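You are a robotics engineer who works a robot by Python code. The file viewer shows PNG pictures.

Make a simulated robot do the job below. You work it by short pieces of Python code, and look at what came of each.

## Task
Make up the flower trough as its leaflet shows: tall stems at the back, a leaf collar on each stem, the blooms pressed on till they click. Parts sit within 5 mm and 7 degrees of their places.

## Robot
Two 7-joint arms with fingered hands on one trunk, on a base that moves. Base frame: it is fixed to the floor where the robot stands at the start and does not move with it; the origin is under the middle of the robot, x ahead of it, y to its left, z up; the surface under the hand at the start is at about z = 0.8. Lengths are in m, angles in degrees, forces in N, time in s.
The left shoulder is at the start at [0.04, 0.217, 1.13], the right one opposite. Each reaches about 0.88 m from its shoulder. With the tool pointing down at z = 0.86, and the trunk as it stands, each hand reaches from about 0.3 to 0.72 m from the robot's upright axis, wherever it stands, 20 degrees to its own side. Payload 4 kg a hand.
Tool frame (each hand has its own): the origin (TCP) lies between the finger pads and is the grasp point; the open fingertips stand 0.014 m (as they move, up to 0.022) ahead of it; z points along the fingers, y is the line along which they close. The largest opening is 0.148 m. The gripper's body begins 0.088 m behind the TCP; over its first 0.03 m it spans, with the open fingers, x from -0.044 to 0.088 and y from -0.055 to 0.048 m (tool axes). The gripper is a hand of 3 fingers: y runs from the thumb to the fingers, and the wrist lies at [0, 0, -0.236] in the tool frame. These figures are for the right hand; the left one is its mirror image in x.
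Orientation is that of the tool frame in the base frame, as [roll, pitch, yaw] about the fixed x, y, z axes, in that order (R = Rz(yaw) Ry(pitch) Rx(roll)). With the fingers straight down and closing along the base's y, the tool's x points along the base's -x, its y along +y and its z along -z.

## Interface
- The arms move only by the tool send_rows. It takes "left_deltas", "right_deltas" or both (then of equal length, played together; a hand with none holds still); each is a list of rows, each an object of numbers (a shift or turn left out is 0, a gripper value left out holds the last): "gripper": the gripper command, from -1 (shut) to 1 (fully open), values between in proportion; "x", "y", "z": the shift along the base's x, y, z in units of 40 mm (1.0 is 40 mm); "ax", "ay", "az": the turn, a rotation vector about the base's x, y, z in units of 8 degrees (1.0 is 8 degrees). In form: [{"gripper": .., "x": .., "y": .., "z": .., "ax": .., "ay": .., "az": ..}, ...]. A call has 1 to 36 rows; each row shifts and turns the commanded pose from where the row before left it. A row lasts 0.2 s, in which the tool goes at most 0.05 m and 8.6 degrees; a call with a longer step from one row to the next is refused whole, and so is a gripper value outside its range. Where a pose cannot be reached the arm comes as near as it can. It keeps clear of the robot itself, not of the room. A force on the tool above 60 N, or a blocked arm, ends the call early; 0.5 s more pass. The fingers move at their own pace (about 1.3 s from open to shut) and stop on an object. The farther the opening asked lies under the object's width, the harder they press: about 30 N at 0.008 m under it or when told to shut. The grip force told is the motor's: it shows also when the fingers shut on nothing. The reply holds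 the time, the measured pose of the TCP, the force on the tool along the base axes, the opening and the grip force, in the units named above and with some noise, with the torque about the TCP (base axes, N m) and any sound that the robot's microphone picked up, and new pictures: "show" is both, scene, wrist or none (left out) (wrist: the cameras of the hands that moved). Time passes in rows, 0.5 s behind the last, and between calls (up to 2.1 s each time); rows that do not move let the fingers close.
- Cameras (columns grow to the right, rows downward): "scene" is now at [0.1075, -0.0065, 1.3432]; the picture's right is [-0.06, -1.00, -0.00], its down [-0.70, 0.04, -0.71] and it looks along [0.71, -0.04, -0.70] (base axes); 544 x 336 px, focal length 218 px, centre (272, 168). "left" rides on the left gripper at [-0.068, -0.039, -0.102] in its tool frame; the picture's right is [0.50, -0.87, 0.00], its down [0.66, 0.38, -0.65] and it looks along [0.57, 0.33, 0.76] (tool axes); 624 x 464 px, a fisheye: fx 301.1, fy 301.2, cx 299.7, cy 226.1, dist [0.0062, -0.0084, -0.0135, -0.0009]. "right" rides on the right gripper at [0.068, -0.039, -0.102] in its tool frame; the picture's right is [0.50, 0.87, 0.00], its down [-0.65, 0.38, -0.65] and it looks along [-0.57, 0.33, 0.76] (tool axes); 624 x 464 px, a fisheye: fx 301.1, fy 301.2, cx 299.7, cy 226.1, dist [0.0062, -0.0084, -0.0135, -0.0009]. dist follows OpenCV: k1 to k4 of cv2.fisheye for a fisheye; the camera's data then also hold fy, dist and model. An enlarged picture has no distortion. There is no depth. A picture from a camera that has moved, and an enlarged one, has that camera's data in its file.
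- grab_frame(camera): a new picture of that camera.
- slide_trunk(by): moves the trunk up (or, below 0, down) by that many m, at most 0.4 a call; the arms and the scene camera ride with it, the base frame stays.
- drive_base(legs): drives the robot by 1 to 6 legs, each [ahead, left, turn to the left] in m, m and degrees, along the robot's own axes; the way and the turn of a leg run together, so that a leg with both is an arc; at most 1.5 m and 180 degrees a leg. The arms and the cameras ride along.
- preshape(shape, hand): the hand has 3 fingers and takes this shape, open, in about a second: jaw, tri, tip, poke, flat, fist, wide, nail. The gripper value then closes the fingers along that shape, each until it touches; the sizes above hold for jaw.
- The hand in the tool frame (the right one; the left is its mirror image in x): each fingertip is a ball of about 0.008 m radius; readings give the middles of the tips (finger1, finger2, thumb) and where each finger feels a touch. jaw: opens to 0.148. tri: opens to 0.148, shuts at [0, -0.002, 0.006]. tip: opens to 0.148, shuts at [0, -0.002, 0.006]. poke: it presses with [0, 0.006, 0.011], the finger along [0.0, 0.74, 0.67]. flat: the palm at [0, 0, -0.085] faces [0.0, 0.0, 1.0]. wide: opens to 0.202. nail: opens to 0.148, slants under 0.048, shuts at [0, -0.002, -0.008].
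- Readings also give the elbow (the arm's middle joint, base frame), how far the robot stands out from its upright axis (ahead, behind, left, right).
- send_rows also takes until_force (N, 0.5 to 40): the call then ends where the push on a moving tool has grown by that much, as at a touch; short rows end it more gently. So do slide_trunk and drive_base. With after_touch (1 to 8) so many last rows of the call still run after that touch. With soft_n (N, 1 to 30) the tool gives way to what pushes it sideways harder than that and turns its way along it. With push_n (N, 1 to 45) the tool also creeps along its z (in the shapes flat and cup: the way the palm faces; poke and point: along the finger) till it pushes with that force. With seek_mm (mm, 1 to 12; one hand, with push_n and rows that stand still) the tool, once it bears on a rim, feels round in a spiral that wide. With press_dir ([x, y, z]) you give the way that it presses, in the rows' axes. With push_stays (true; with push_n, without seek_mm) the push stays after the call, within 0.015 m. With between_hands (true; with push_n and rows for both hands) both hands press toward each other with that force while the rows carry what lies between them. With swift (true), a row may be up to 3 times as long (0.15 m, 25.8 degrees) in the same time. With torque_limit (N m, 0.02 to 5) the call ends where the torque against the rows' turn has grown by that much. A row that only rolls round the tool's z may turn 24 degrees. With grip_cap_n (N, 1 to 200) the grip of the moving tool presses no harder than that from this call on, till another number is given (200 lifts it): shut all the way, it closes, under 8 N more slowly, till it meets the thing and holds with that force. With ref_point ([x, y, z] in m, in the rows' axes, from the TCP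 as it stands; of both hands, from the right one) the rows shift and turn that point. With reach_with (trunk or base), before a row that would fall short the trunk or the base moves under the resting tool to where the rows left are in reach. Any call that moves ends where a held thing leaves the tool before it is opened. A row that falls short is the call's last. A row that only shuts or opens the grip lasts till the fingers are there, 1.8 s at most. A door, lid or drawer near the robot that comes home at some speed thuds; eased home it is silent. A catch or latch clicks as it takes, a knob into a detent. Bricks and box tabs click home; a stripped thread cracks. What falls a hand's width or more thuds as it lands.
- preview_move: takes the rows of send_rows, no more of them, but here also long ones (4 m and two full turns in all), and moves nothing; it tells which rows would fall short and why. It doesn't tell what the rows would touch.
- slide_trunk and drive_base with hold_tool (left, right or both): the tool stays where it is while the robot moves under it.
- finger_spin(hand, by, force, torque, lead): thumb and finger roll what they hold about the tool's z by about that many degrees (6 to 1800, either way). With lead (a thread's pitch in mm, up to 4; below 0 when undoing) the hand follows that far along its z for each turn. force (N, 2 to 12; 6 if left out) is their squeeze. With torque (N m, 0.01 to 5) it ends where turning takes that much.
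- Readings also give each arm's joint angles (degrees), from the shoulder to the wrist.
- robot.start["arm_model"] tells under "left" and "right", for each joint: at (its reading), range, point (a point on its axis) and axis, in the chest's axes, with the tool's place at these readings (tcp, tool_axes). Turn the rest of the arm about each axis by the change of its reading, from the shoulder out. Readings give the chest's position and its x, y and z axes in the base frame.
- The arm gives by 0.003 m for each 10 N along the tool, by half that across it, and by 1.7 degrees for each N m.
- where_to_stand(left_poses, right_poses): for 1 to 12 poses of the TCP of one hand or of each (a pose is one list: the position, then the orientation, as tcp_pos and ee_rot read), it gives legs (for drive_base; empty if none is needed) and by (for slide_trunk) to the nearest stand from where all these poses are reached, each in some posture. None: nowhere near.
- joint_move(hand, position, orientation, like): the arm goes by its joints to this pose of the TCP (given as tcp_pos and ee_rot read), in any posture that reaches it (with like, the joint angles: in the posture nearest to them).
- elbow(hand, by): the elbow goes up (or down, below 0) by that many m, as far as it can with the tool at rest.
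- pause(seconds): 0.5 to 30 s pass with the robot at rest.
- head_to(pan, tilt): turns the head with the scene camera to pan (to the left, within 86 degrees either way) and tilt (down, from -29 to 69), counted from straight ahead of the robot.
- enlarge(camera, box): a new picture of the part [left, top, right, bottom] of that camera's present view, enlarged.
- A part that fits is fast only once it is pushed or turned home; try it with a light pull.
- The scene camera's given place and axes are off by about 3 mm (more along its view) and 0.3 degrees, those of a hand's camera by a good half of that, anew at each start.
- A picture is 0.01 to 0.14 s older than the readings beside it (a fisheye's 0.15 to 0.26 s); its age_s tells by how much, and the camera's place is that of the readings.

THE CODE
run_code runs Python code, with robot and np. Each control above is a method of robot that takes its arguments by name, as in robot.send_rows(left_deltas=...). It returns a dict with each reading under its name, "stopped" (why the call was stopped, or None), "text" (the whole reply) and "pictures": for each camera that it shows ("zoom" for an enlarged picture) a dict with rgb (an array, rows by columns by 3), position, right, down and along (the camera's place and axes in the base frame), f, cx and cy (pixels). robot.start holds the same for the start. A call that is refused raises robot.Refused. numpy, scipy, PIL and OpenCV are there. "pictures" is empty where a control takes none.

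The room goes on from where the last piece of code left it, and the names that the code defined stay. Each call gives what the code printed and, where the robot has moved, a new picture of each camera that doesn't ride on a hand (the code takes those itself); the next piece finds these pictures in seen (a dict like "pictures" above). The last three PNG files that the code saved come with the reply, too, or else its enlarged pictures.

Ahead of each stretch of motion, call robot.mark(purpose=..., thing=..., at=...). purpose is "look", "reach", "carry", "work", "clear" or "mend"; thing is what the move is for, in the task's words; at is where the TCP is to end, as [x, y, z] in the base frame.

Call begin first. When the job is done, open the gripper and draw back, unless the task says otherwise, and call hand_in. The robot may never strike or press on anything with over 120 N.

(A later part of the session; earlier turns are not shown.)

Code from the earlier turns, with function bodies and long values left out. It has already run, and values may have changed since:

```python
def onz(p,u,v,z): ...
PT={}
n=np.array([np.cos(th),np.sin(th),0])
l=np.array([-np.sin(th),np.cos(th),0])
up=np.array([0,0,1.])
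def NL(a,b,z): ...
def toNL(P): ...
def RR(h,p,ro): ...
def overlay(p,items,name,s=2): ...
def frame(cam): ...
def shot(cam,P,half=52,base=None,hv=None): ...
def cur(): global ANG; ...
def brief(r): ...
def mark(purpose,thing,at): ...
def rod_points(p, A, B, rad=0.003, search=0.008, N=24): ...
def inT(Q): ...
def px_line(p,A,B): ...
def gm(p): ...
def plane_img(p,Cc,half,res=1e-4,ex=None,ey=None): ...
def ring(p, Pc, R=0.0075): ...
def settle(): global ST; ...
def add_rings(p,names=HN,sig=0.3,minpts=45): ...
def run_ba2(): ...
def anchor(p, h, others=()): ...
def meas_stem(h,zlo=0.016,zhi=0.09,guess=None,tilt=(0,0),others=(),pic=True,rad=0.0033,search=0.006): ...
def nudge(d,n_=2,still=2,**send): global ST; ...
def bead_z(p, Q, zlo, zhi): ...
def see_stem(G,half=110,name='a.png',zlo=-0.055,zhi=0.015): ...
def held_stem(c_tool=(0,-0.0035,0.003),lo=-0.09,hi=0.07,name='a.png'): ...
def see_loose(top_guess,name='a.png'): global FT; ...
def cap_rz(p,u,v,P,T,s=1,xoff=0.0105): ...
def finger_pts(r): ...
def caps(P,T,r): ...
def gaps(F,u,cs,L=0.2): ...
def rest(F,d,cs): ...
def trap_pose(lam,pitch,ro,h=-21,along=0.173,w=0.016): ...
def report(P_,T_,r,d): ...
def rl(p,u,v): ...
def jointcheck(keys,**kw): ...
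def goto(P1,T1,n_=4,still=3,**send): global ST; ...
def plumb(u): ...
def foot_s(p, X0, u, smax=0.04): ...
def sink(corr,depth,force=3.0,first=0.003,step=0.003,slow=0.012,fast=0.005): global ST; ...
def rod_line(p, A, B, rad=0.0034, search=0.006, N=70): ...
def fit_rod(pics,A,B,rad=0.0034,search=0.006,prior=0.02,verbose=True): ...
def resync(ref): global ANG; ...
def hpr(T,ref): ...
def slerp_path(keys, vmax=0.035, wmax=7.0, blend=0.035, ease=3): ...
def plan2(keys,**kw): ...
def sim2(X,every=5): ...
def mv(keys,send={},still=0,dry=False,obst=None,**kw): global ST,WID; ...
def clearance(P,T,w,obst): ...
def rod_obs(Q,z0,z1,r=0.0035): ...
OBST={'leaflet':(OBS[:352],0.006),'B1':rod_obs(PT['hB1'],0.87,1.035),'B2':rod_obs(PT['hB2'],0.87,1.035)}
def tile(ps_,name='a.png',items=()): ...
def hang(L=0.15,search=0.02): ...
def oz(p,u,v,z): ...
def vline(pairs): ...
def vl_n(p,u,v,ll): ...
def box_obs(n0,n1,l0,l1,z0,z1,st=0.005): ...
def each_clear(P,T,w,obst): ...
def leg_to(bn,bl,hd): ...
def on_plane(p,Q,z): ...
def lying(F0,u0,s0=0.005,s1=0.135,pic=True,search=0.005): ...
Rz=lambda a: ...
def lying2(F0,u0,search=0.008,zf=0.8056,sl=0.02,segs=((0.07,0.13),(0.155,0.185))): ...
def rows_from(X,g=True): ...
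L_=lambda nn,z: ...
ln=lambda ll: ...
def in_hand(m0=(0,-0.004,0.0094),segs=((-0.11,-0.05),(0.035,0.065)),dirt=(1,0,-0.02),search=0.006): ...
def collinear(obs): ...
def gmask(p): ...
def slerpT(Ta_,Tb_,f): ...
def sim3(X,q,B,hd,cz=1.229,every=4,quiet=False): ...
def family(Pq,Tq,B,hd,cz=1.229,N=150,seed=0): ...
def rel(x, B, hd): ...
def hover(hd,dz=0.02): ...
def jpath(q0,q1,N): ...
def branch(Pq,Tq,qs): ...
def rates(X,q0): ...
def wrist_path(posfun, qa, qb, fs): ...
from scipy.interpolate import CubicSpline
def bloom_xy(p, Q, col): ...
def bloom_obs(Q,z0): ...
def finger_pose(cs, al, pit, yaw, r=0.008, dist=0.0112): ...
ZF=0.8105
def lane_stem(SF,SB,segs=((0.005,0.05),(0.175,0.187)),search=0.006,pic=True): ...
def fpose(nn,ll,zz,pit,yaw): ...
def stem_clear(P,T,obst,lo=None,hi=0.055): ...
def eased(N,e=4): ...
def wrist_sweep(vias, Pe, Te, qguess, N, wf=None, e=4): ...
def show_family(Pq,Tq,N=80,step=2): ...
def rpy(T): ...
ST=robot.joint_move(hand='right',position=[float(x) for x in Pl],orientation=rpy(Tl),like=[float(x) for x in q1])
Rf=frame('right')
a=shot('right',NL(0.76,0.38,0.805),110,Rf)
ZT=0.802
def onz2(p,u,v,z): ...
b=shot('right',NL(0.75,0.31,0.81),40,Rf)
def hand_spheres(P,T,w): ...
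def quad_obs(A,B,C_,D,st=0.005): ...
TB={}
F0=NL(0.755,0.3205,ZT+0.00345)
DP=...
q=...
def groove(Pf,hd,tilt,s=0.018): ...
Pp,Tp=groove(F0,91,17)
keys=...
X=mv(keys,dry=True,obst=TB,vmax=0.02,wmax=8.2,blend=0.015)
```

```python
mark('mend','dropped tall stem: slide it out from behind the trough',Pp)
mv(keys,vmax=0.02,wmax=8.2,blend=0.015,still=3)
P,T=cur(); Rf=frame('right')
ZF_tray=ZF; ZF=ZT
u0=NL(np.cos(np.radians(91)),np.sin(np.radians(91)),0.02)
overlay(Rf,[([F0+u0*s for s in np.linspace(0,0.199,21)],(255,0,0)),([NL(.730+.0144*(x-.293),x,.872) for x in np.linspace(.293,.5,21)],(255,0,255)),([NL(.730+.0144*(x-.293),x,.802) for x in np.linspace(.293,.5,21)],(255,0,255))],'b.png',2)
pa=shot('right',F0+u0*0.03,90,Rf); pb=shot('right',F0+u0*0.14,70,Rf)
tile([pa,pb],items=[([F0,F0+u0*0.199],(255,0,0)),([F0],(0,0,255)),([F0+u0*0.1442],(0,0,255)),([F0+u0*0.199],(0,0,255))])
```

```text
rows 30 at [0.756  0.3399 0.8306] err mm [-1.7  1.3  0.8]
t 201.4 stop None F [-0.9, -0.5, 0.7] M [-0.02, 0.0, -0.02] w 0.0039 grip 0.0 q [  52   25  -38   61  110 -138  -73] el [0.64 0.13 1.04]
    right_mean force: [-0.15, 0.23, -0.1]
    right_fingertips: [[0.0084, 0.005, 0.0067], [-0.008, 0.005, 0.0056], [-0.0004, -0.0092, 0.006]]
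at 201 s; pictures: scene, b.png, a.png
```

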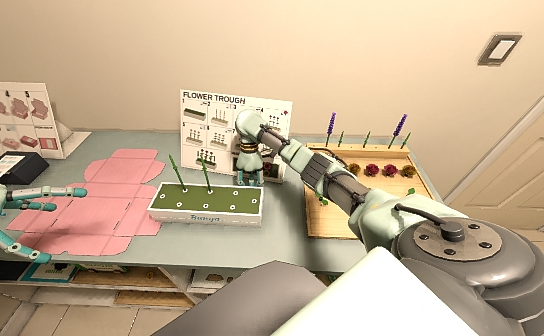

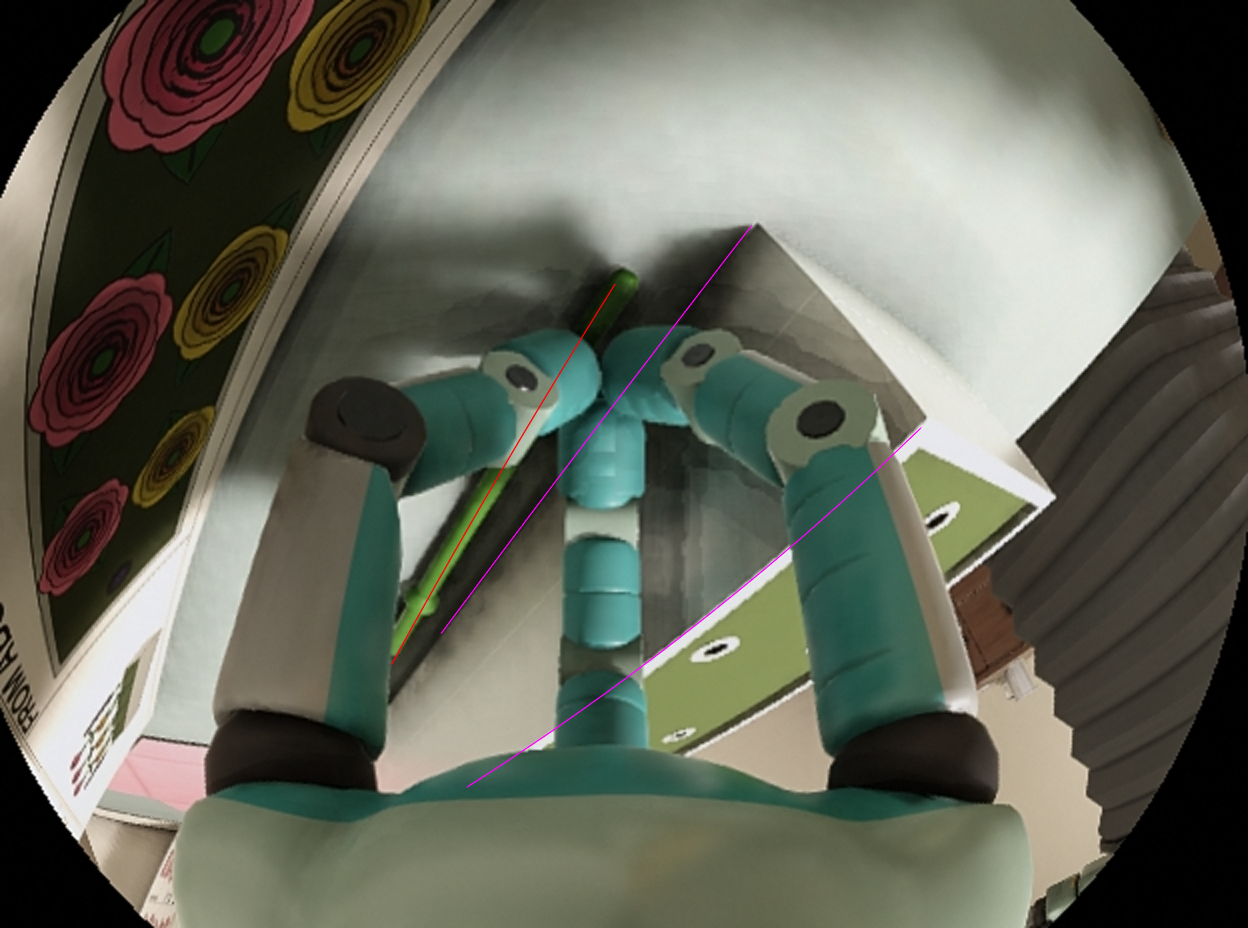

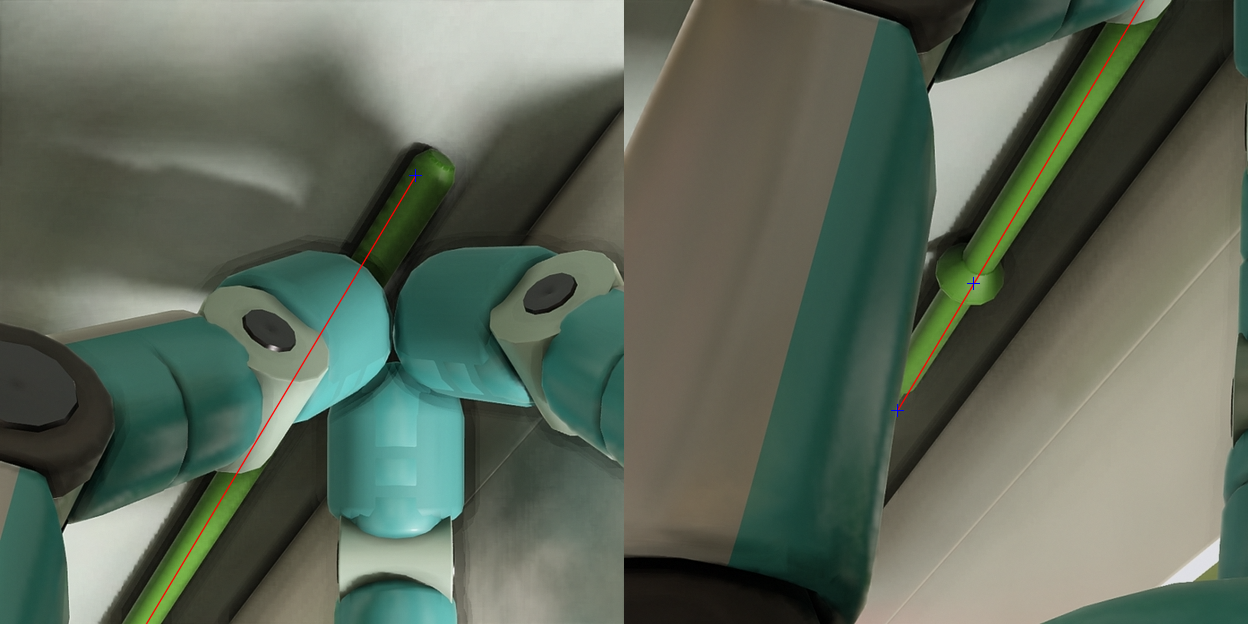

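```python
footP=onz(pa,434,162,ZT+0.00345); beadP=onz(pb,970-624,276,ZT+0.00635); print(toNL(footP),toNL(beadP),np.linalg.norm(footP-beadP))
u0=(beadP-footP)/np.linalg.norm(beadP-footP); hd0=np.degrees(np.arctan2(u0@l,u0@n)); print(hd0)
Pp,Tp=groove(footP,hd0,18,s=0.02); sh=-n*0.0015
TBs={k_:(v[0]+sh,v[1]) for k_,v in TB.items()}
print(toNL(Pp),each_clear(Pp,Tp,0.004,TBs))
P,T=cur(); X=[(P,T,None)]
for f,zz in ((0.6,0.008),(1,0.0055),(1,0.0035),(1,0.002),(1,0.001),(1,0.0),(1,-0.001),(1,-0.002),(1,-0.003),(1,-0.004)):
    q=P+(Pp-P)*f; q[2]=Pp[2]+zz; X.append((q,slerpT(T,Tp,f),None))
ST=robot.send_rows(right_deltas=rows_from(X),until_force=2.0); brief(ST); settle(); brief(ST)
P,T=cur(); print(toNL(P),toNL(P-Pp)*1e3); Rf=frame('right'); F0=footP
pa=shot('right',F0+u0*0.03,90,Rf); pb=shot('right',F0+u0*0.14,70,Rf)
tile([pa,pb],items=[([F0,F0+u0*0.199],(255,0,0)),([F0],(0,0,255)),([F0+u0*0.1442],(0,0,255)),([F0+u0*0.199],(0,0,255))])
```

```text
[0.7535 0.3176 0.8054] [0.7541 0.4619 0.8084] 0.14436425051992155
89.77641861644135
[0.7559 0.3376 0.8208] {'wall': 6.3, 'end': 8.6, 'leaflet': 17.6, 'tray': 137.3, 'B1': 166.0, 'B2': 86.2}
t 203.4 stop stopped in row 7 (right hand): the force on the tool changed by as much as was asked; the commanded pose now lies on the row's line, as far along as the tool got F [0.4, 1.4, 0.1] M [0.0, 0.02, -0.02] w 0.0034 grip 0.1 q [  52   25  -37   59  109 -136  -75] el [0.64 0.13 1.04]
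    right_fingertips: [[0.0084, 0.005, 0.0067], [-0.008, 0.005, 0.0056], [-0.0004, -0.0092, 0.006]]
    right_touch: [-, [-0.0086, -0.0003, 0.0154], -]
    stopped in row 7 (right hand): the force on the tool changed by as much as was asked; the commanded pose now lies on the row's line, as far along as the tool got
t 203.9 stop None F [0.4, 0.5, 0.8] M [0.02, 0.03, 0.02] w 0.0034 grip 0.1 q [  52   25  -37   59  109 -136  -75] el [0.64 0.13 1.04]
    right_mean force: [-0.28, 0.29, 0.85]
    right_fingertips: [[0.0084, 0.005, 0.0067], [-0.008, 0.005, 0.0056], [-0.0004, -0.0092, 0.006]]
    right_touch: [-, [-0.0098, -0.0004, 0.0151], -]
[0.7577 0.3382 0.8226] [1.8134 0.5803 1.8183]
at 204 s; pictures: scene, a.png
```

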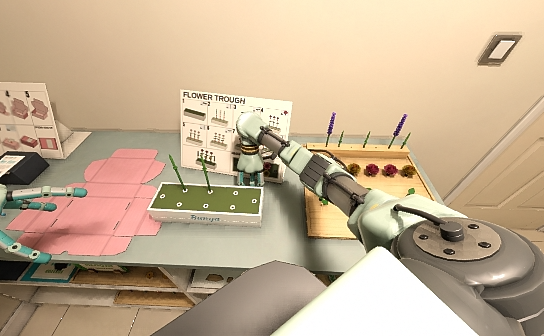

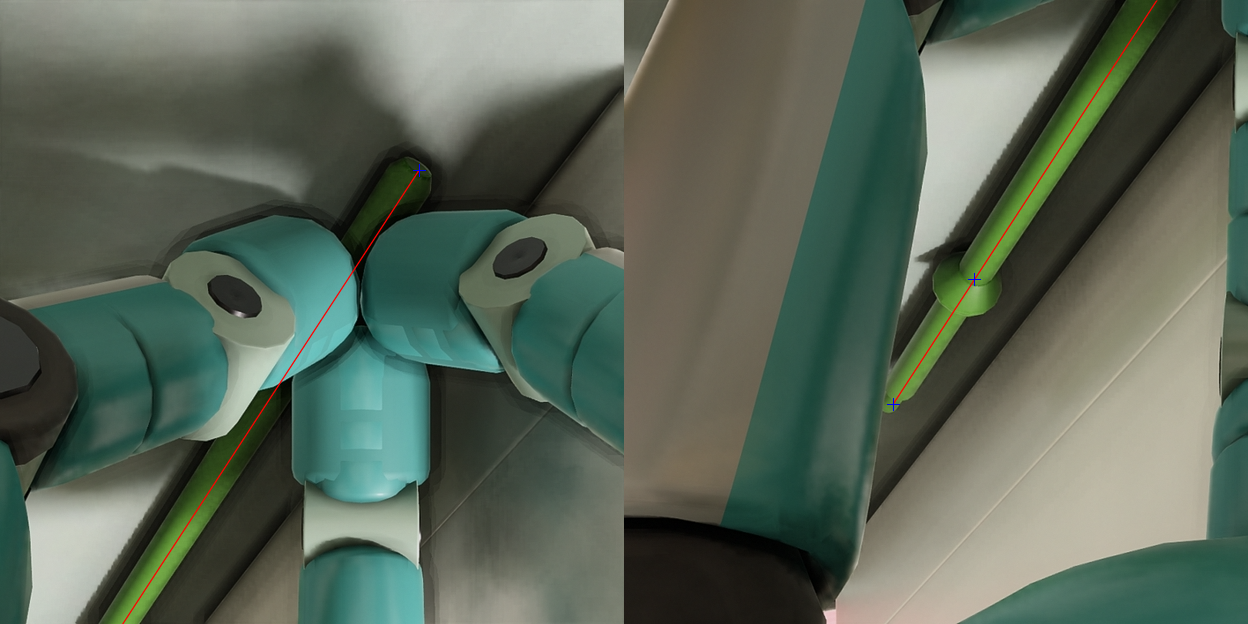

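```python
P,T=cur(); Pp0,_=groove(F0,hd0,18,s=0.02); dP=P-Pp0
DP=np.array([(0.7535,0.3176,89.8,18),(0.7535,0.295,89.8,17.5),(0.7535,0.265,89.5,16),(0.751,0.235,88,12),(0.738,0.208,80,6),(0.705,0.192,65,3),(0.658,0.19,46,3),(0.617,0.19,29,3),(0.587,0.19,16,3)])
d=np.r_[0,np.cumsum(np.hypot(*np.diff(DP[:,:2],axis=0).T))]; csD=CubicSpline(d,DP,bc_type='natural')
def drag_X(d0,d1,N):
    X=[]
    for f in eased(N,3):
        nn,ll,hd,tl=csD(d0+(d1-d0)*f); Pq,Tq=groove(NL(nn,ll,F0[2]),hd,tl,s=0.02); X.append((Pq+dP,Tq,None))
    return X
X=drag_X(0,d[4],14); X[0]=(P,T,None)
print([round(clearance(x[0],x[1],0.004,TB)[0]*1e3,1) for x in X])
mark('mend','dropped tall stem: slide it out from behind the trough',X[-1][0])
ST=robot.send_rows(right_deltas=[{},{}]+rows_from(X)+[{}],push_n=2.5,press_dir=[0,0,-1]); brief(ST)
P,T=cur(); Rf=frame('right')
def foot_guess(P,T): 
    u_=-T[:,0].copy(); u_[2]=0; u_/=np.linalg.norm(u_); F=P+T@np.array([0,-0.0025,0.015])-u_*0.02; F[2]=ZT+0.00345; u_[2]=0.02; return F,u_
Fg,ug=foot_guess(P,T)
overlay(Rf,[([Fg+ug*s for s in np.linspace(0,0.199,21)],(255,0,0))],'b.png',2);
```

```text
[6.4, 6.5, 6.5, 6.6, 6.7, 6.5, 6.2, 5.5, 4.4, 2.8, 0.6, 1.8, 7.0, 10.9, 12.9]
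t 207.7 stop None F [1.2, 1.0, 2.7] M [-0.05, -0.08, 0.03] w 0.0034 grip 0.2 q [  35   44  -34   92  105 -128  -61] el [ 0.61 -0.01  1.02]
    right_fingertips: [[0.0087, 0.0055, 0.0046], [-0.0089, 0.0046, 0.0062], [-0.0005, -0.0109, 0.0065]]
    right_touch: [-, -, [0.0011, -0.0129, 0.015]]
at 208 s; pictures: scene, b.png
```

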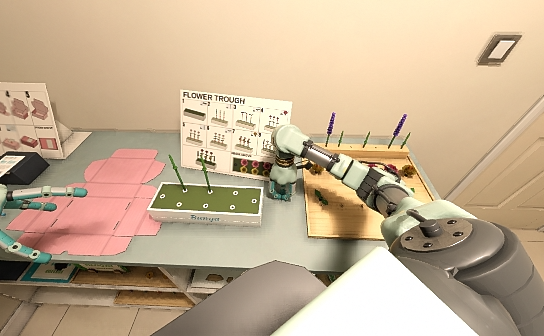

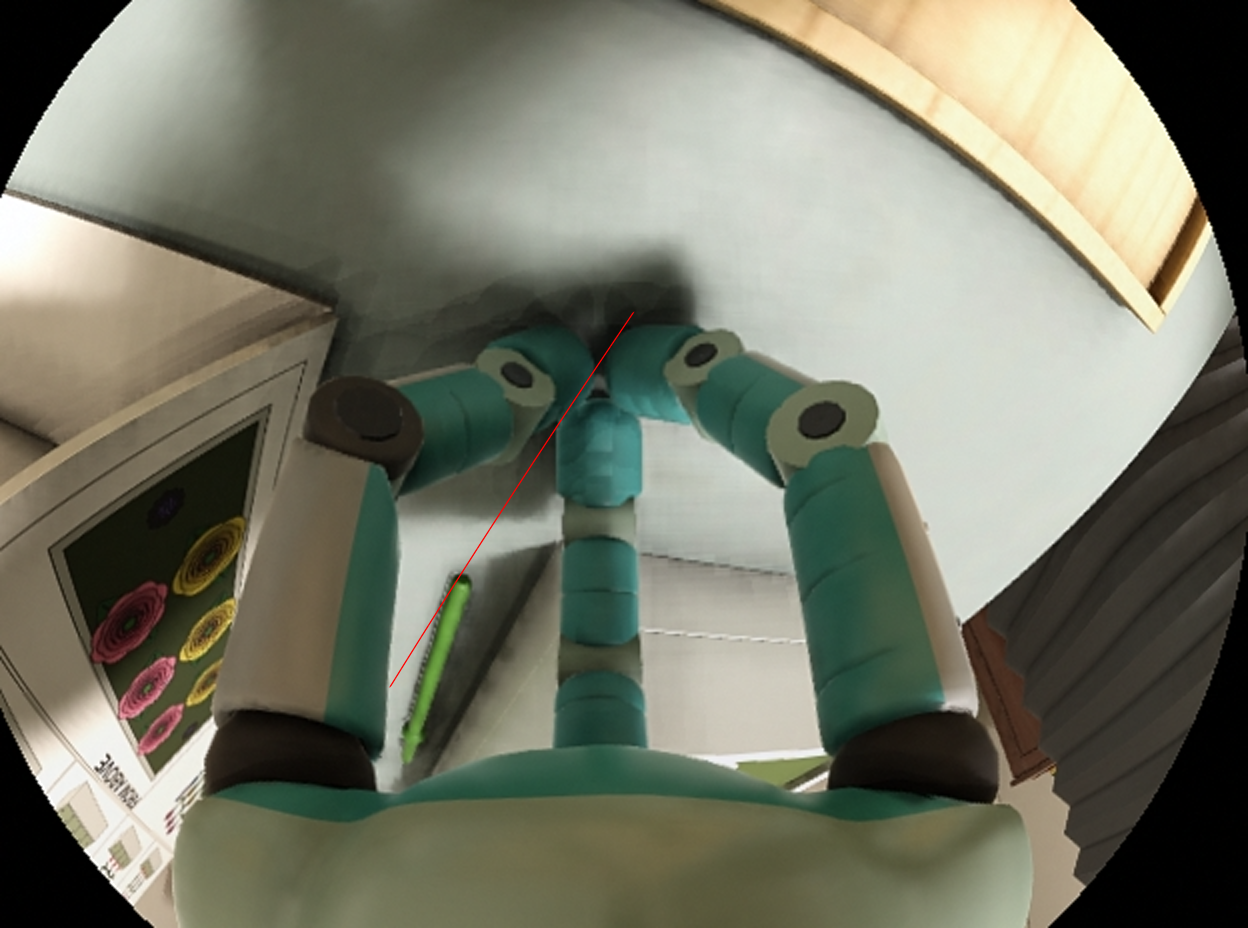

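```python
pb=shot('right',NL(0.755,0.37,0.805),60,Rf); pc=shot('scene',NL(0.68,0.40,0.868),45); pl_=shot('left',PT['hB3'],52)
tile([pb,pl_,pc],items=[([F0,F0+u0*0.199],(255,0,0)),([F0],(0,0,255))]+[([PT[k_]],(255,0,0)) for k_ in PT]+[([NL(.7285,.292,.802),NL(.7335,.64,.802)],(255,0,255))])
for k_ in ('hB3','hF3','hR','hF1'):
    for cam in ('left','scene'):
        x=ring(shot(cam,PT[k_],30),PT[k_]); print(k_,cam,None if not x else ((x[0]-PT[k_])*1e3).round(1))
```

```text
hB3 left [-1.4  1.7  0. ]
hB3 scene [-0.4 -0.   0. ]
hF3 left [-1.3  1.8  0. ]
hF3 scene [-0.3  0.   0. ]
hR left [-1.3  1.9  0. ]
hR scene [-0.2 -0.   0. ]
hF1 left [-1.4  1.3  0. ]
hF1 scene [-0.4 -0.1  0. ]
at 208 s; pictures: a.png
```

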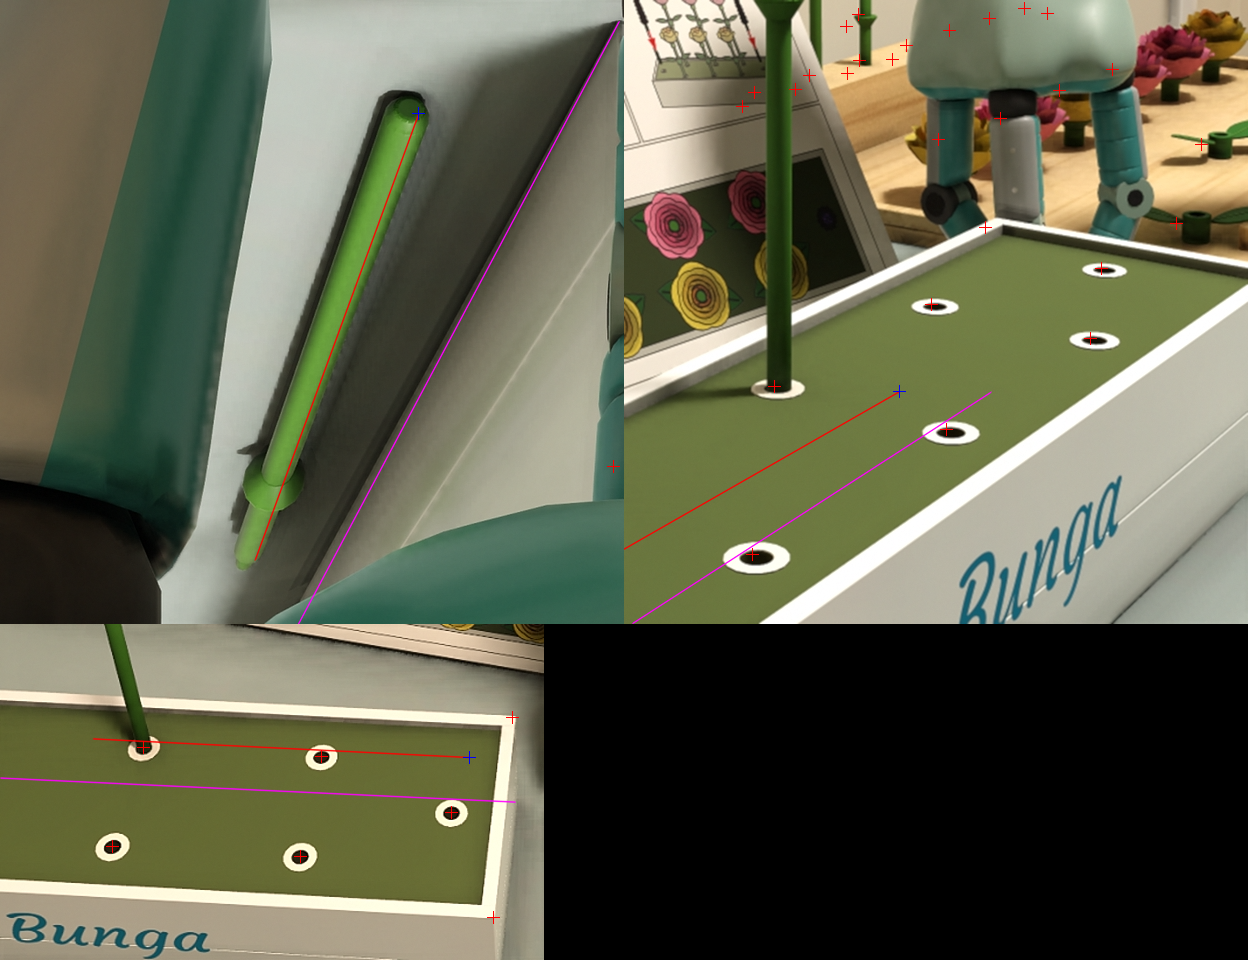

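```python
footP=onz(pb,407,106,ZT+0.00345); beadP=onz(pb,273,485,ZT+0.00635); print(toNL(footP),toNL(beadP),np.linalg.norm(footP-beadP))
hd0=np.degrees(np.arctan2((beadP-footP)@l,(beadP-footP)@n)); print(hd0)
def pinchpose(Pf,hd,tilt,s=0.022,zt=0.0125):
    u_=n*np.cos(np.radians(hd))+l*np.sin(np.radians(hd)); Tq=RR(-21+hd+90,90-tilt,-90)
    return Pf+u_*s+up*0.02*s-Tq@np.array([0,-0.0033,zt]),Tq
for tl in (11,13,15): print(tl,each_clear(*pinchpose(footP,hd0,tl),0.014,TBs))
Pp,Tp=pinchpose(footP,hd0,14)
P,T=cur()
keys=[(P+up*0.015+l*0.01+n*0.008,RR(-21+84+90,78,-90),0.010),(Pp+up*0.018+n*0.004-l*0.07,Tp,0.014),(Pp+up*0.016+n*0.002-l*0.02,Tp,0.014),(Pp+up*0.009+n*0.001,Tp,0.014)]
X=mv(keys,dry=True,obst=TBs,vmax=0.018,wmax=6,blend=0.012)
print([round(clearance(x[0],x[1],x[2],TBs)[0]*1e3,1) for x in X])
```

```text
[0.7556 0.316  0.8054] [0.7561 0.4681 0.8084] 0.15209749417743088
89.81538176579623
11 {'wall': -1.4, 'end': 0.4, 'leaflet': 21.3, 'tray': 141.6, 'B1': 161.2, 'B2': 80.0}
13 {'wall': 0.6, 'end': 2.3, 'leaflet': 19.0, 'tray': 140.2, 'B1': 161.6, 'B2': 80.8}
15 {'wall': 2.7, 'end': 4.3, 'leaflet': 16.9, 'tray': 138.8, 'B1': 162.0, 'B2': 81.6}
least clearance 2.7 mm ('wall', [-41.0, 23.0, -41.0]) row 9 of 9
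9 every row is in reach
right fingertips at the last pose, as now bent (base frame): [[0.817, 0.038, 0.82], [0.824, 0.055, 0.82], [0.835, 0.041, 0.816]]
0 [0.742 0.228 0.818] [  35.   43.  -34.   91.  104. -128.  -62.] 0.0002 el [ 0.61 -0.01  1.02] wr [0.77 0.22 1.05]
5 [0.759 0.287 0.836] [  48.   33.  -38.   71.  112. -136.  -71.] 0.0 el [0.64 0.07 1.04] wr [0.82 0.29 1.06]
9 [0.757 0.338 0.828] [  51.   26.  -38.   63.  106. -134.  -74.] 0.0002 el [0.63 0.13 1.04] wr [0.81 0.34 1.06]
[14.0, 11.5, 7.5, 5.6, 7.1, 6.6, 5.7, 4.7, 3.3, 2.7]
at 208 s; pictures: scene
```

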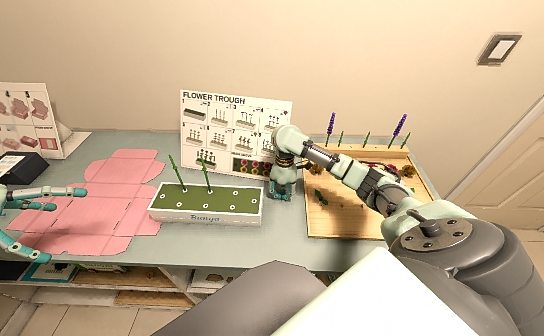

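```python
Pp,Tp=pinchpose(footP,hd0,15)
keys=[(P+up*0.015+l*0.01+n*0.008,RR(-21+84+90,78,-90),0.010),(Pp+up*0.018+n*0.004-l*0.07,Tp,0.013),(Pp+up*0.016+n*0.003-l*0.02,Tp,0.013),(Pp+up*0.008+n*0.001,Tp,0.013)]
mark('mend','dropped tall stem: pinch its foot end',Pp)
mv(keys,obst=TBs,vmax=0.018,wmax=6,blend=0.012,still=3)
P,T=cur(); Rf=frame('right'); F0=footP; u0=NL(np.cos(np.radians(hd0)),np.sin(np.radians(hd0)),0.02)
pa=shot('right',F0+u0*0.03,90,Rf); pb=shot('right',F0+u0*0.14,70,Rf)
tile([pa,pb],items=[([F0,F0+u0*0.199],(255,0,0)),([F0],(0,0,255)),([F0+u0*0.1442],(0,0,255)),([F0+u0*0.199],(0,0,255))])
```

```text
least clearance 3.8 mm ('wall', [-40.0, 23.0, -41.0]) row 9 of 9
rows 12 at [0.756  0.337  0.8252] err mm [-0.7 -1.  -1.6]
t 210.5 stop None F [0.5, -0.8, -0.1] M [0.06, 0.03, -0.03] w 0.0118 grip 0.1 q [  51   27  -40   64  108 -134  -73] el [0.64 0.12 1.04]
    right_mean force: [0.18, 0.18, 0.12]
    right_fingertips: [[0.0118, 0.0068, 0.0057], [-0.0125, 0.0064, 0.0063], [-0.0001, -0.0136, 0.0066]]
at 211 s; pictures: scene, a.png
```

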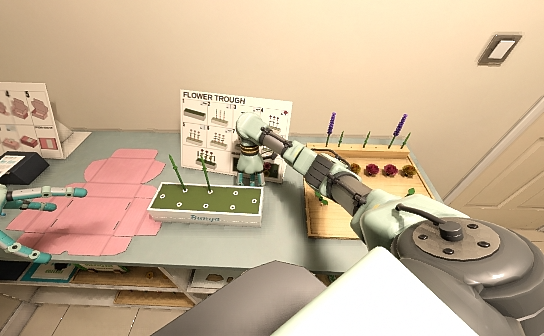

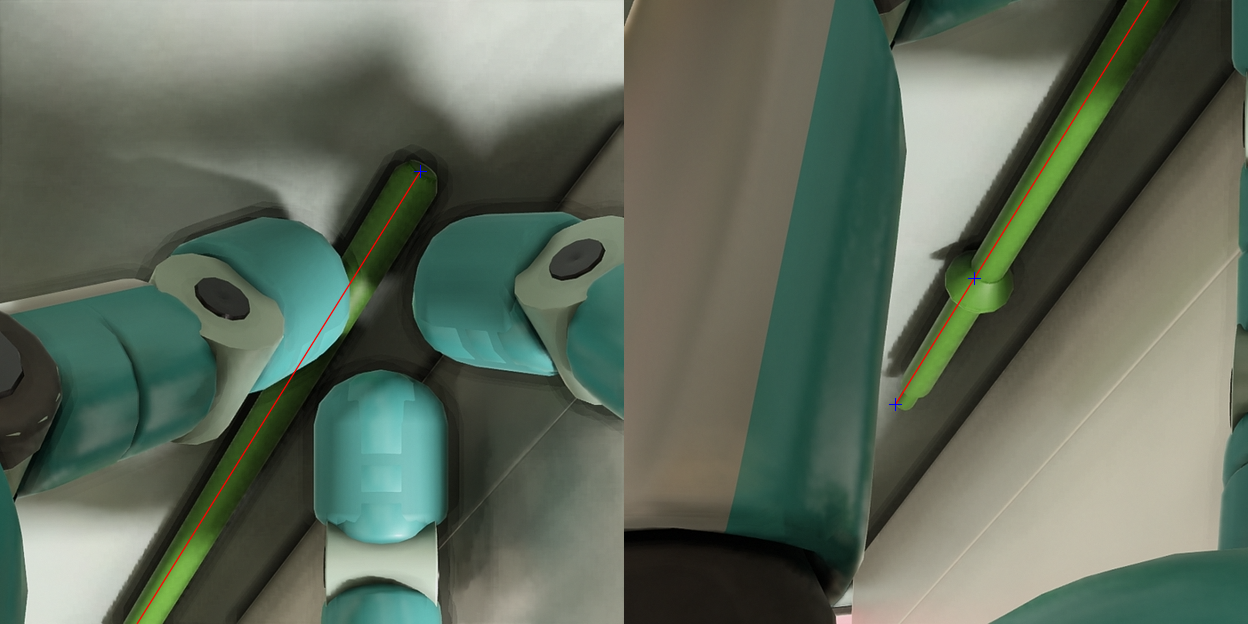

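```python
P,T=cur(); X=[(P,T,None)]
for f,zz in ((0.7,0.004),(1,0.002),(1,0.001),(1,0.0),(1,-0.001),(1,-0.002),(1,-0.003),(1,-0.004)):
    q=P+(Pp-P)*f; q[2]=Pp[2]+zz; X.append((q,slerpT(T,Tp,f),None))
ST=robot.send_rows(right_deltas=rows_from(X),until_force=2.0); brief(ST)
P,T=cur(); print(toNL(P),toNL(P-Pp)*1e3)
ST=robot.send_rows(right_deltas=[dict(gripper=-1),dict(),dict()],grip_cap_n=8); WID=0.0; brief(ST)
P,T=cur(); print(toNL(P)); Rf=frame('right')
pa=shot('right',F0+u0*0.03,90,Rf); pb=shot('right',F0+u0*0.14,70,Rf)
tile([pa,pb],items=[([F0,F0+u0*0.199],(255,0,0)),([F0],(0,0,255)),([F0+u0*0.1442],(0,0,255)),([F0+u0*0.199],(0,0,255))])
```

```text
t 212.2 stop stopped in row 6 (right hand): the force on the tool changed by as much as was asked; the commanded pose now lies on the row's line, as far along as the tool got F [0.3, 0.6, 1.5] M [-0.01, -0.03, 0.0] w 0.0124 grip 0.1 q [  51   26  -40   64  107 -133  -74] el [0.64 0.12 1.04]
    right_fingertips: [[0.0118, 0.0068, 0.0057], [-0.0125, 0.0064, 0.0063], [-0.0001, -0.0136, 0.0066]]
    right_touch: [-, -, [-0.0001, -0.0152, 0.015]]
    stopped in row 6 (right hand): the force on the tool changed by as much as was asked; the commanded pose now lies on the row's line, as far along as the tool got
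[0.7546 0.3382 0.8187] [-1.1458  0.2169 -0.1153]
t 213.7 stop None F [-0.2, 0.0, 1.4] M [-0.01, 0.01, 0.01] w 0.0 grip 8.1 q [  51   26  -40   64  107 -133  -74] el [0.64 0.12 1.04]
    right_mean force: [-0.14, 0.11, 0.87]
    right_fingertips: [[0.006, 0.0036, 0.0058], [-0.0065, 0.0038, 0.0054], [0.0006, -0.0067, 0.0049]]
    right_touch: [-, -, [0.0002, -0.0024, 0.0077]]
[0.7546 0.3381 0.819 ]
at 214 s; pictures: scene, a.png
```

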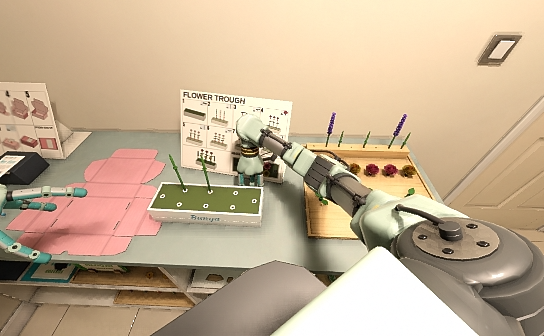

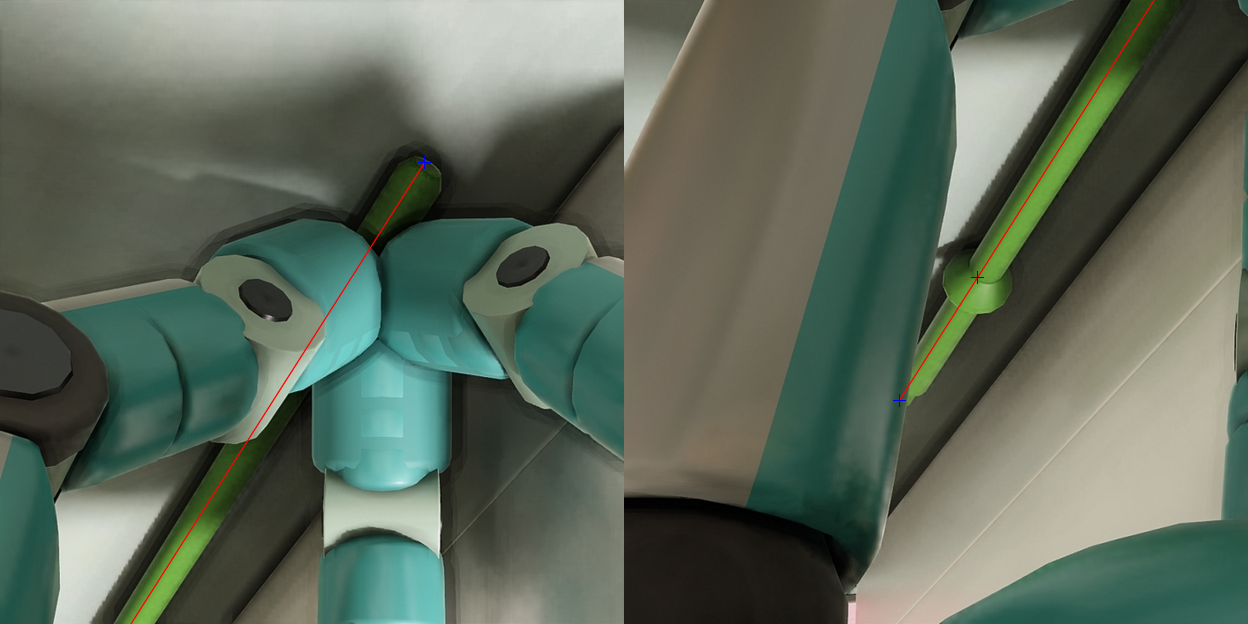

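```python
d=-l*0.0025/0.04
ST=robot.send_rows(right_deltas=[{},{},{}]+[dict(x=float(d[0]),y=float(d[1]))]*4+[{}],push_n=3,press_dir=[0,0,-1]); brief(ST)
P,T=cur(); print(toNL(P)); Rf=frame('right')
pa=shot('right',F0+u0*0.02,90,Rf); pb=shot('right',F0+u0*0.14,70,Rf)
tile([pa,pb],items=[([F0,F0+u0*0.199],(255,0,0)),([F0],(0,0,255)),([F0+u0*0.1442],(0,0,255)),([F0+u0*0.199],(0,0,255)),([F0-l*0.01],(255,255,0))])
```

```text
t 215.7 stop None F [0.5, 1.7, 3.0] M [0.02, -0.03, -0.01] w 0.0 grip 7.7 q [  50   28  -40   65  108 -133  -73] el [0.64 0.11 1.04]
    right_fingertips: [[0.006, 0.0036, 0.0058], [-0.0065, 0.0038, 0.0054], [0.0006, -0.0067, 0.0049]]
    right_touch: [-, -, [0.0004, -0.0029, 0.0078]]
[0.7557 0.3279 0.8198]
at 216 s; pictures: scene, a.png
```

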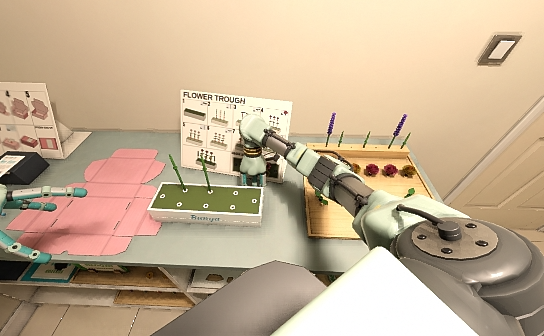

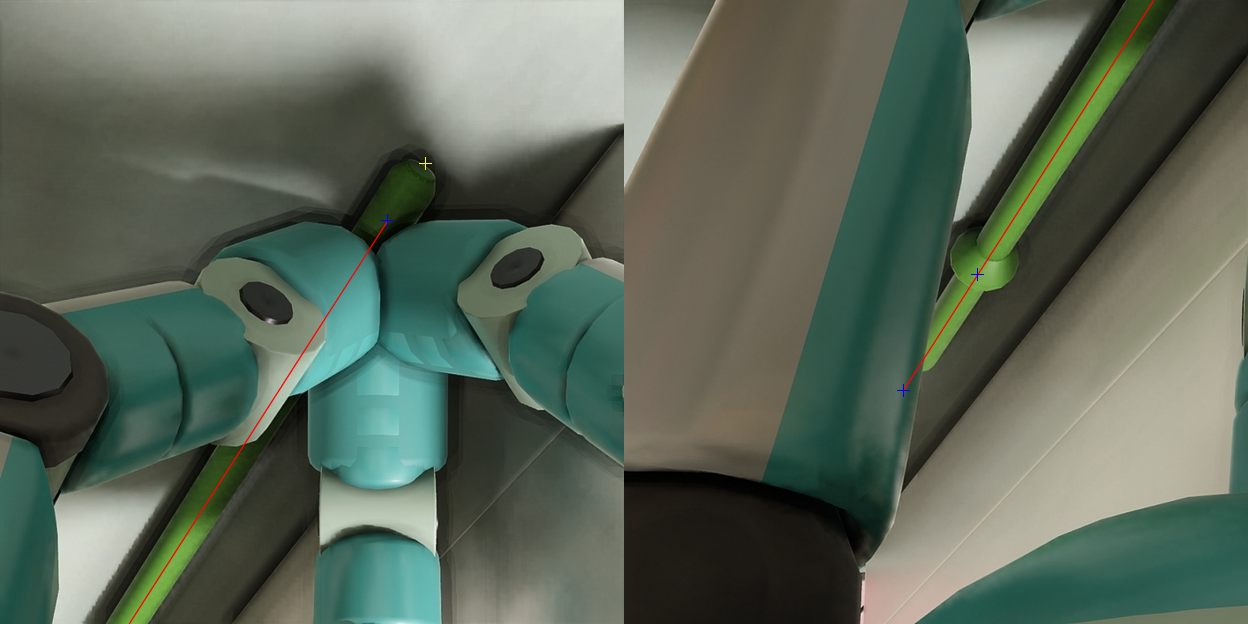

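```python
P,T=cur(); F1=F0-l*0.010; Pp0,Tp0=pinchpose(F1,hd0,15); dP=P-Pp0; print(toNL(dP))
DP=np.array([(F1@n,F1@l,hd0,15),(0.756,0.28,89.8,15),(0.756,0.255,89.5,14.5),(0.754,0.228,88,12),(0.741,0.201,81,7),(0.708,0.184,67,4),(0.66,0.179,50,3),(0.612,0.178,34,3),(0.565,0.178,21,3)])
d=np.r_[0,np.cumsum(np.hypot(*np.diff(DP[:,:2],axis=0).T))]; csD=CubicSpline(d,DP,bc_type='natural')
def drag_X(d0,d1,N):
    X=[];SC=[]
    for f in eased(N,3):
        nn,ll,hd,tl=csD(d0+(d1-d0)*f); Pf=NL(nn,ll,F0[2]); Pq,Tq=pinchpose(Pf,hd,tl); X.append((Pq+dP,Tq,None))
        u_=n*np.cos(np.radians(hd))+l*np.sin(np.radians(hd)); S=np.array([Pf+u_*s for s in np.linspace(0,0.2,81)])
        SC.append(min(round(float(np.linalg.norm(S[:,None]-TBs[k_][0][None],axis=2).min()*1e3)) for k_ in ('wall','leaflet')))
    return X,SC
X,SC=drag_X(0,d[4],14); X[0]=(P,T,None)
cl=[round(clearance(x[0],x[1],0.0,TBs)[0]*1e3,1) for x in X]; print(cl,SC)
X2,SC2=drag_X(d[4],d[-1],20); print([round(clearance(x[0],x[1],0.0,TBs)[0]*1e3,1) for x in X2],SC2)
assert min(cl)>3
mark('mend','dropped tall stem: slide it out from behind the trough',X2[-1][0])
ST=robot.send_rows(right_deltas=rows_from(X),push_n=3,press_dir=[0,0,-1]); brief(ST)
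P,T=cur(); Rf=frame('right')
Fg,ug=foot_guess(P,T)
overlay(Rf,[([Fg+ug*s for s in np.linspace(0,0.199,21)],(255,0,0))],'b.png',2);
```

```text
[-0.0001 -0.0001  0.001 ]
[4.7, 4.8, 5.0, 5.3, 5.5, 5.7, 5.7, 5.6, 5.1, 4.1, 4.9, 9.0, 14.6, 18.3, 20.1] [25, 25, 25, 25, 26, 26, 27, 27, 28, 28, 28, 27, 27, 27, 27]
[20.1, 22.1, 25.7, 30.2, 33.8, 36.6, 38.8, 37.7, 35.3, 33.3, 31.4, 29.5, 27.7, 26.0, 24.4, 23.0, 21.6, 20.4, 19.3, 18.7, 18.3] [27, 27, 26, 25, 24, 23, 23, 22, 21, 21, 21, 22, 24, 26, 29, 32, 36, 40, 44, 47, 49]
t 219.0 stop None F [1.0, 1.9, 2.9] M [0.02, -0.03, 0.01] w 0.0 grip 7.7 q [  36   45  -36   92  106 -125  -64] el [ 0.62 -0.02  1.03]
    right_fingertips: [[0.006, 0.0036, 0.0058], [-0.0065, 0.0038, 0.0054], [0.0006, -0.0067, 0.0049]]
at 219 s; pictures: scene, b.png
```

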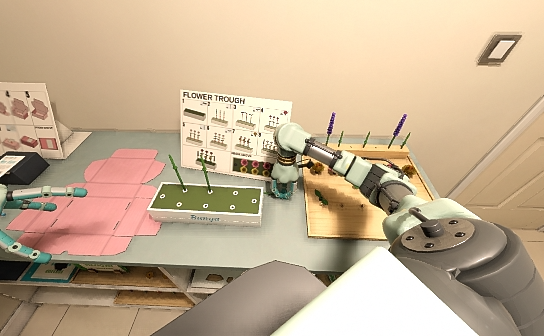

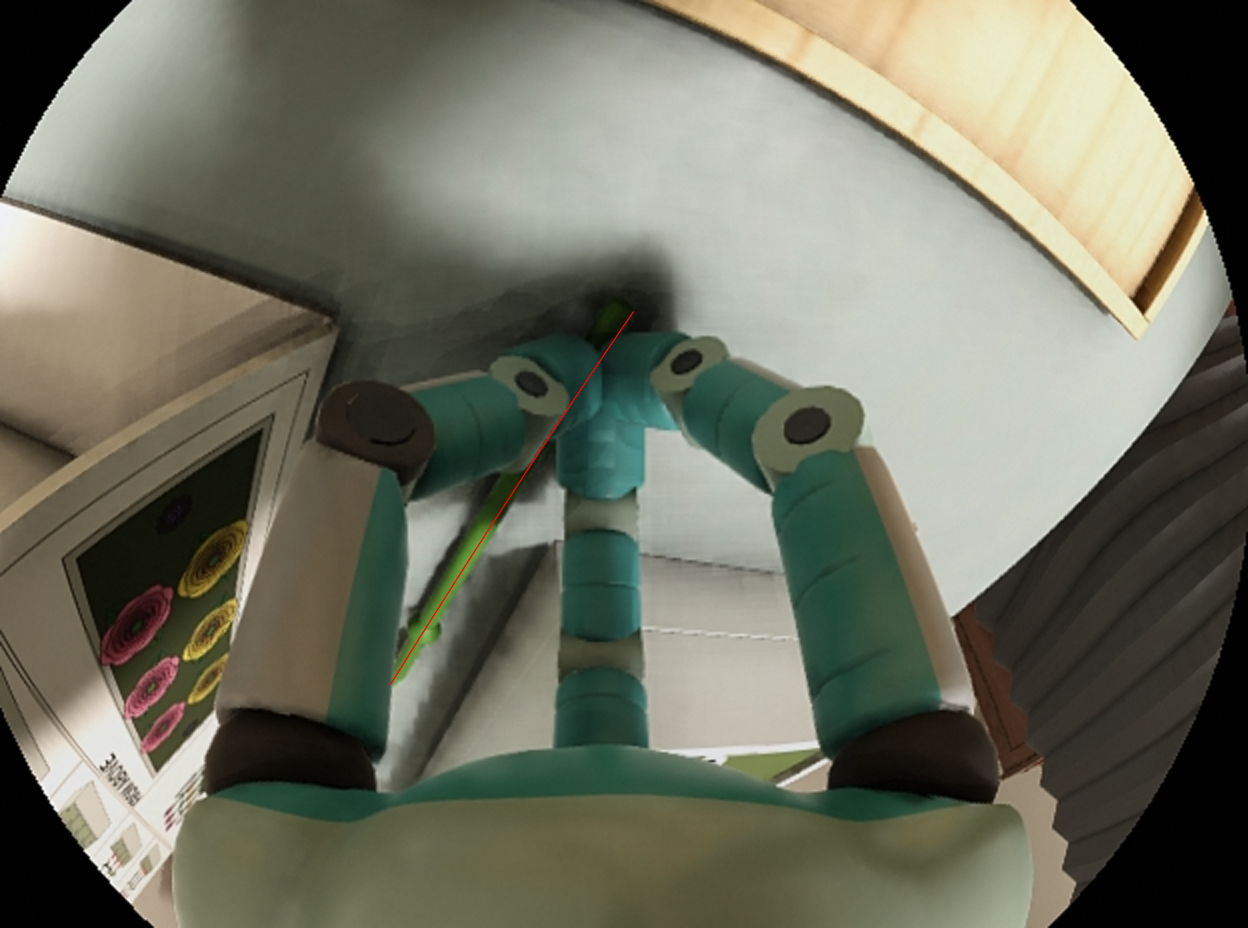

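```python
P,T=cur(); X2[0]=(np.r_[P[:2],X2[0][0][2]],T,None)
ST=robot.send_rows(right_deltas=rows_from(X2)+[{}],push_n=3,press_dir=[0,0,-1]); brief(ST)
P,T=cur(); Rf=frame('right')
Fg,ug=foot_guess(P,T)
overlay(Rf,[([Fg+ug*s for s in np.linspace(0,0.199,21)],(255,0,0))],'b.png',2)
pc=shot('scene',Fg+ug*0.1,70); overlay(pc,[([Fg+ug*s for s in np.linspace(0,0.199,21)],(255,0,0))],'c.png',2);
```

```text
t 223.4 stop None F [2.4, 0.1, 2.5] M [-0.02, -0.05, 0.0] w 0.0 grip 8.0 q [  23   58  -46  132   94 -114   22] el [ 0.59 -0.11  1.04]
    right_fingertips: [[0.006, 0.0036, 0.0058], [-0.0065, 0.0038, 0.0054], [0.0006, -0.0067, 0.0049]]
at 223 s; pictures: scene, b.png, c.png
```

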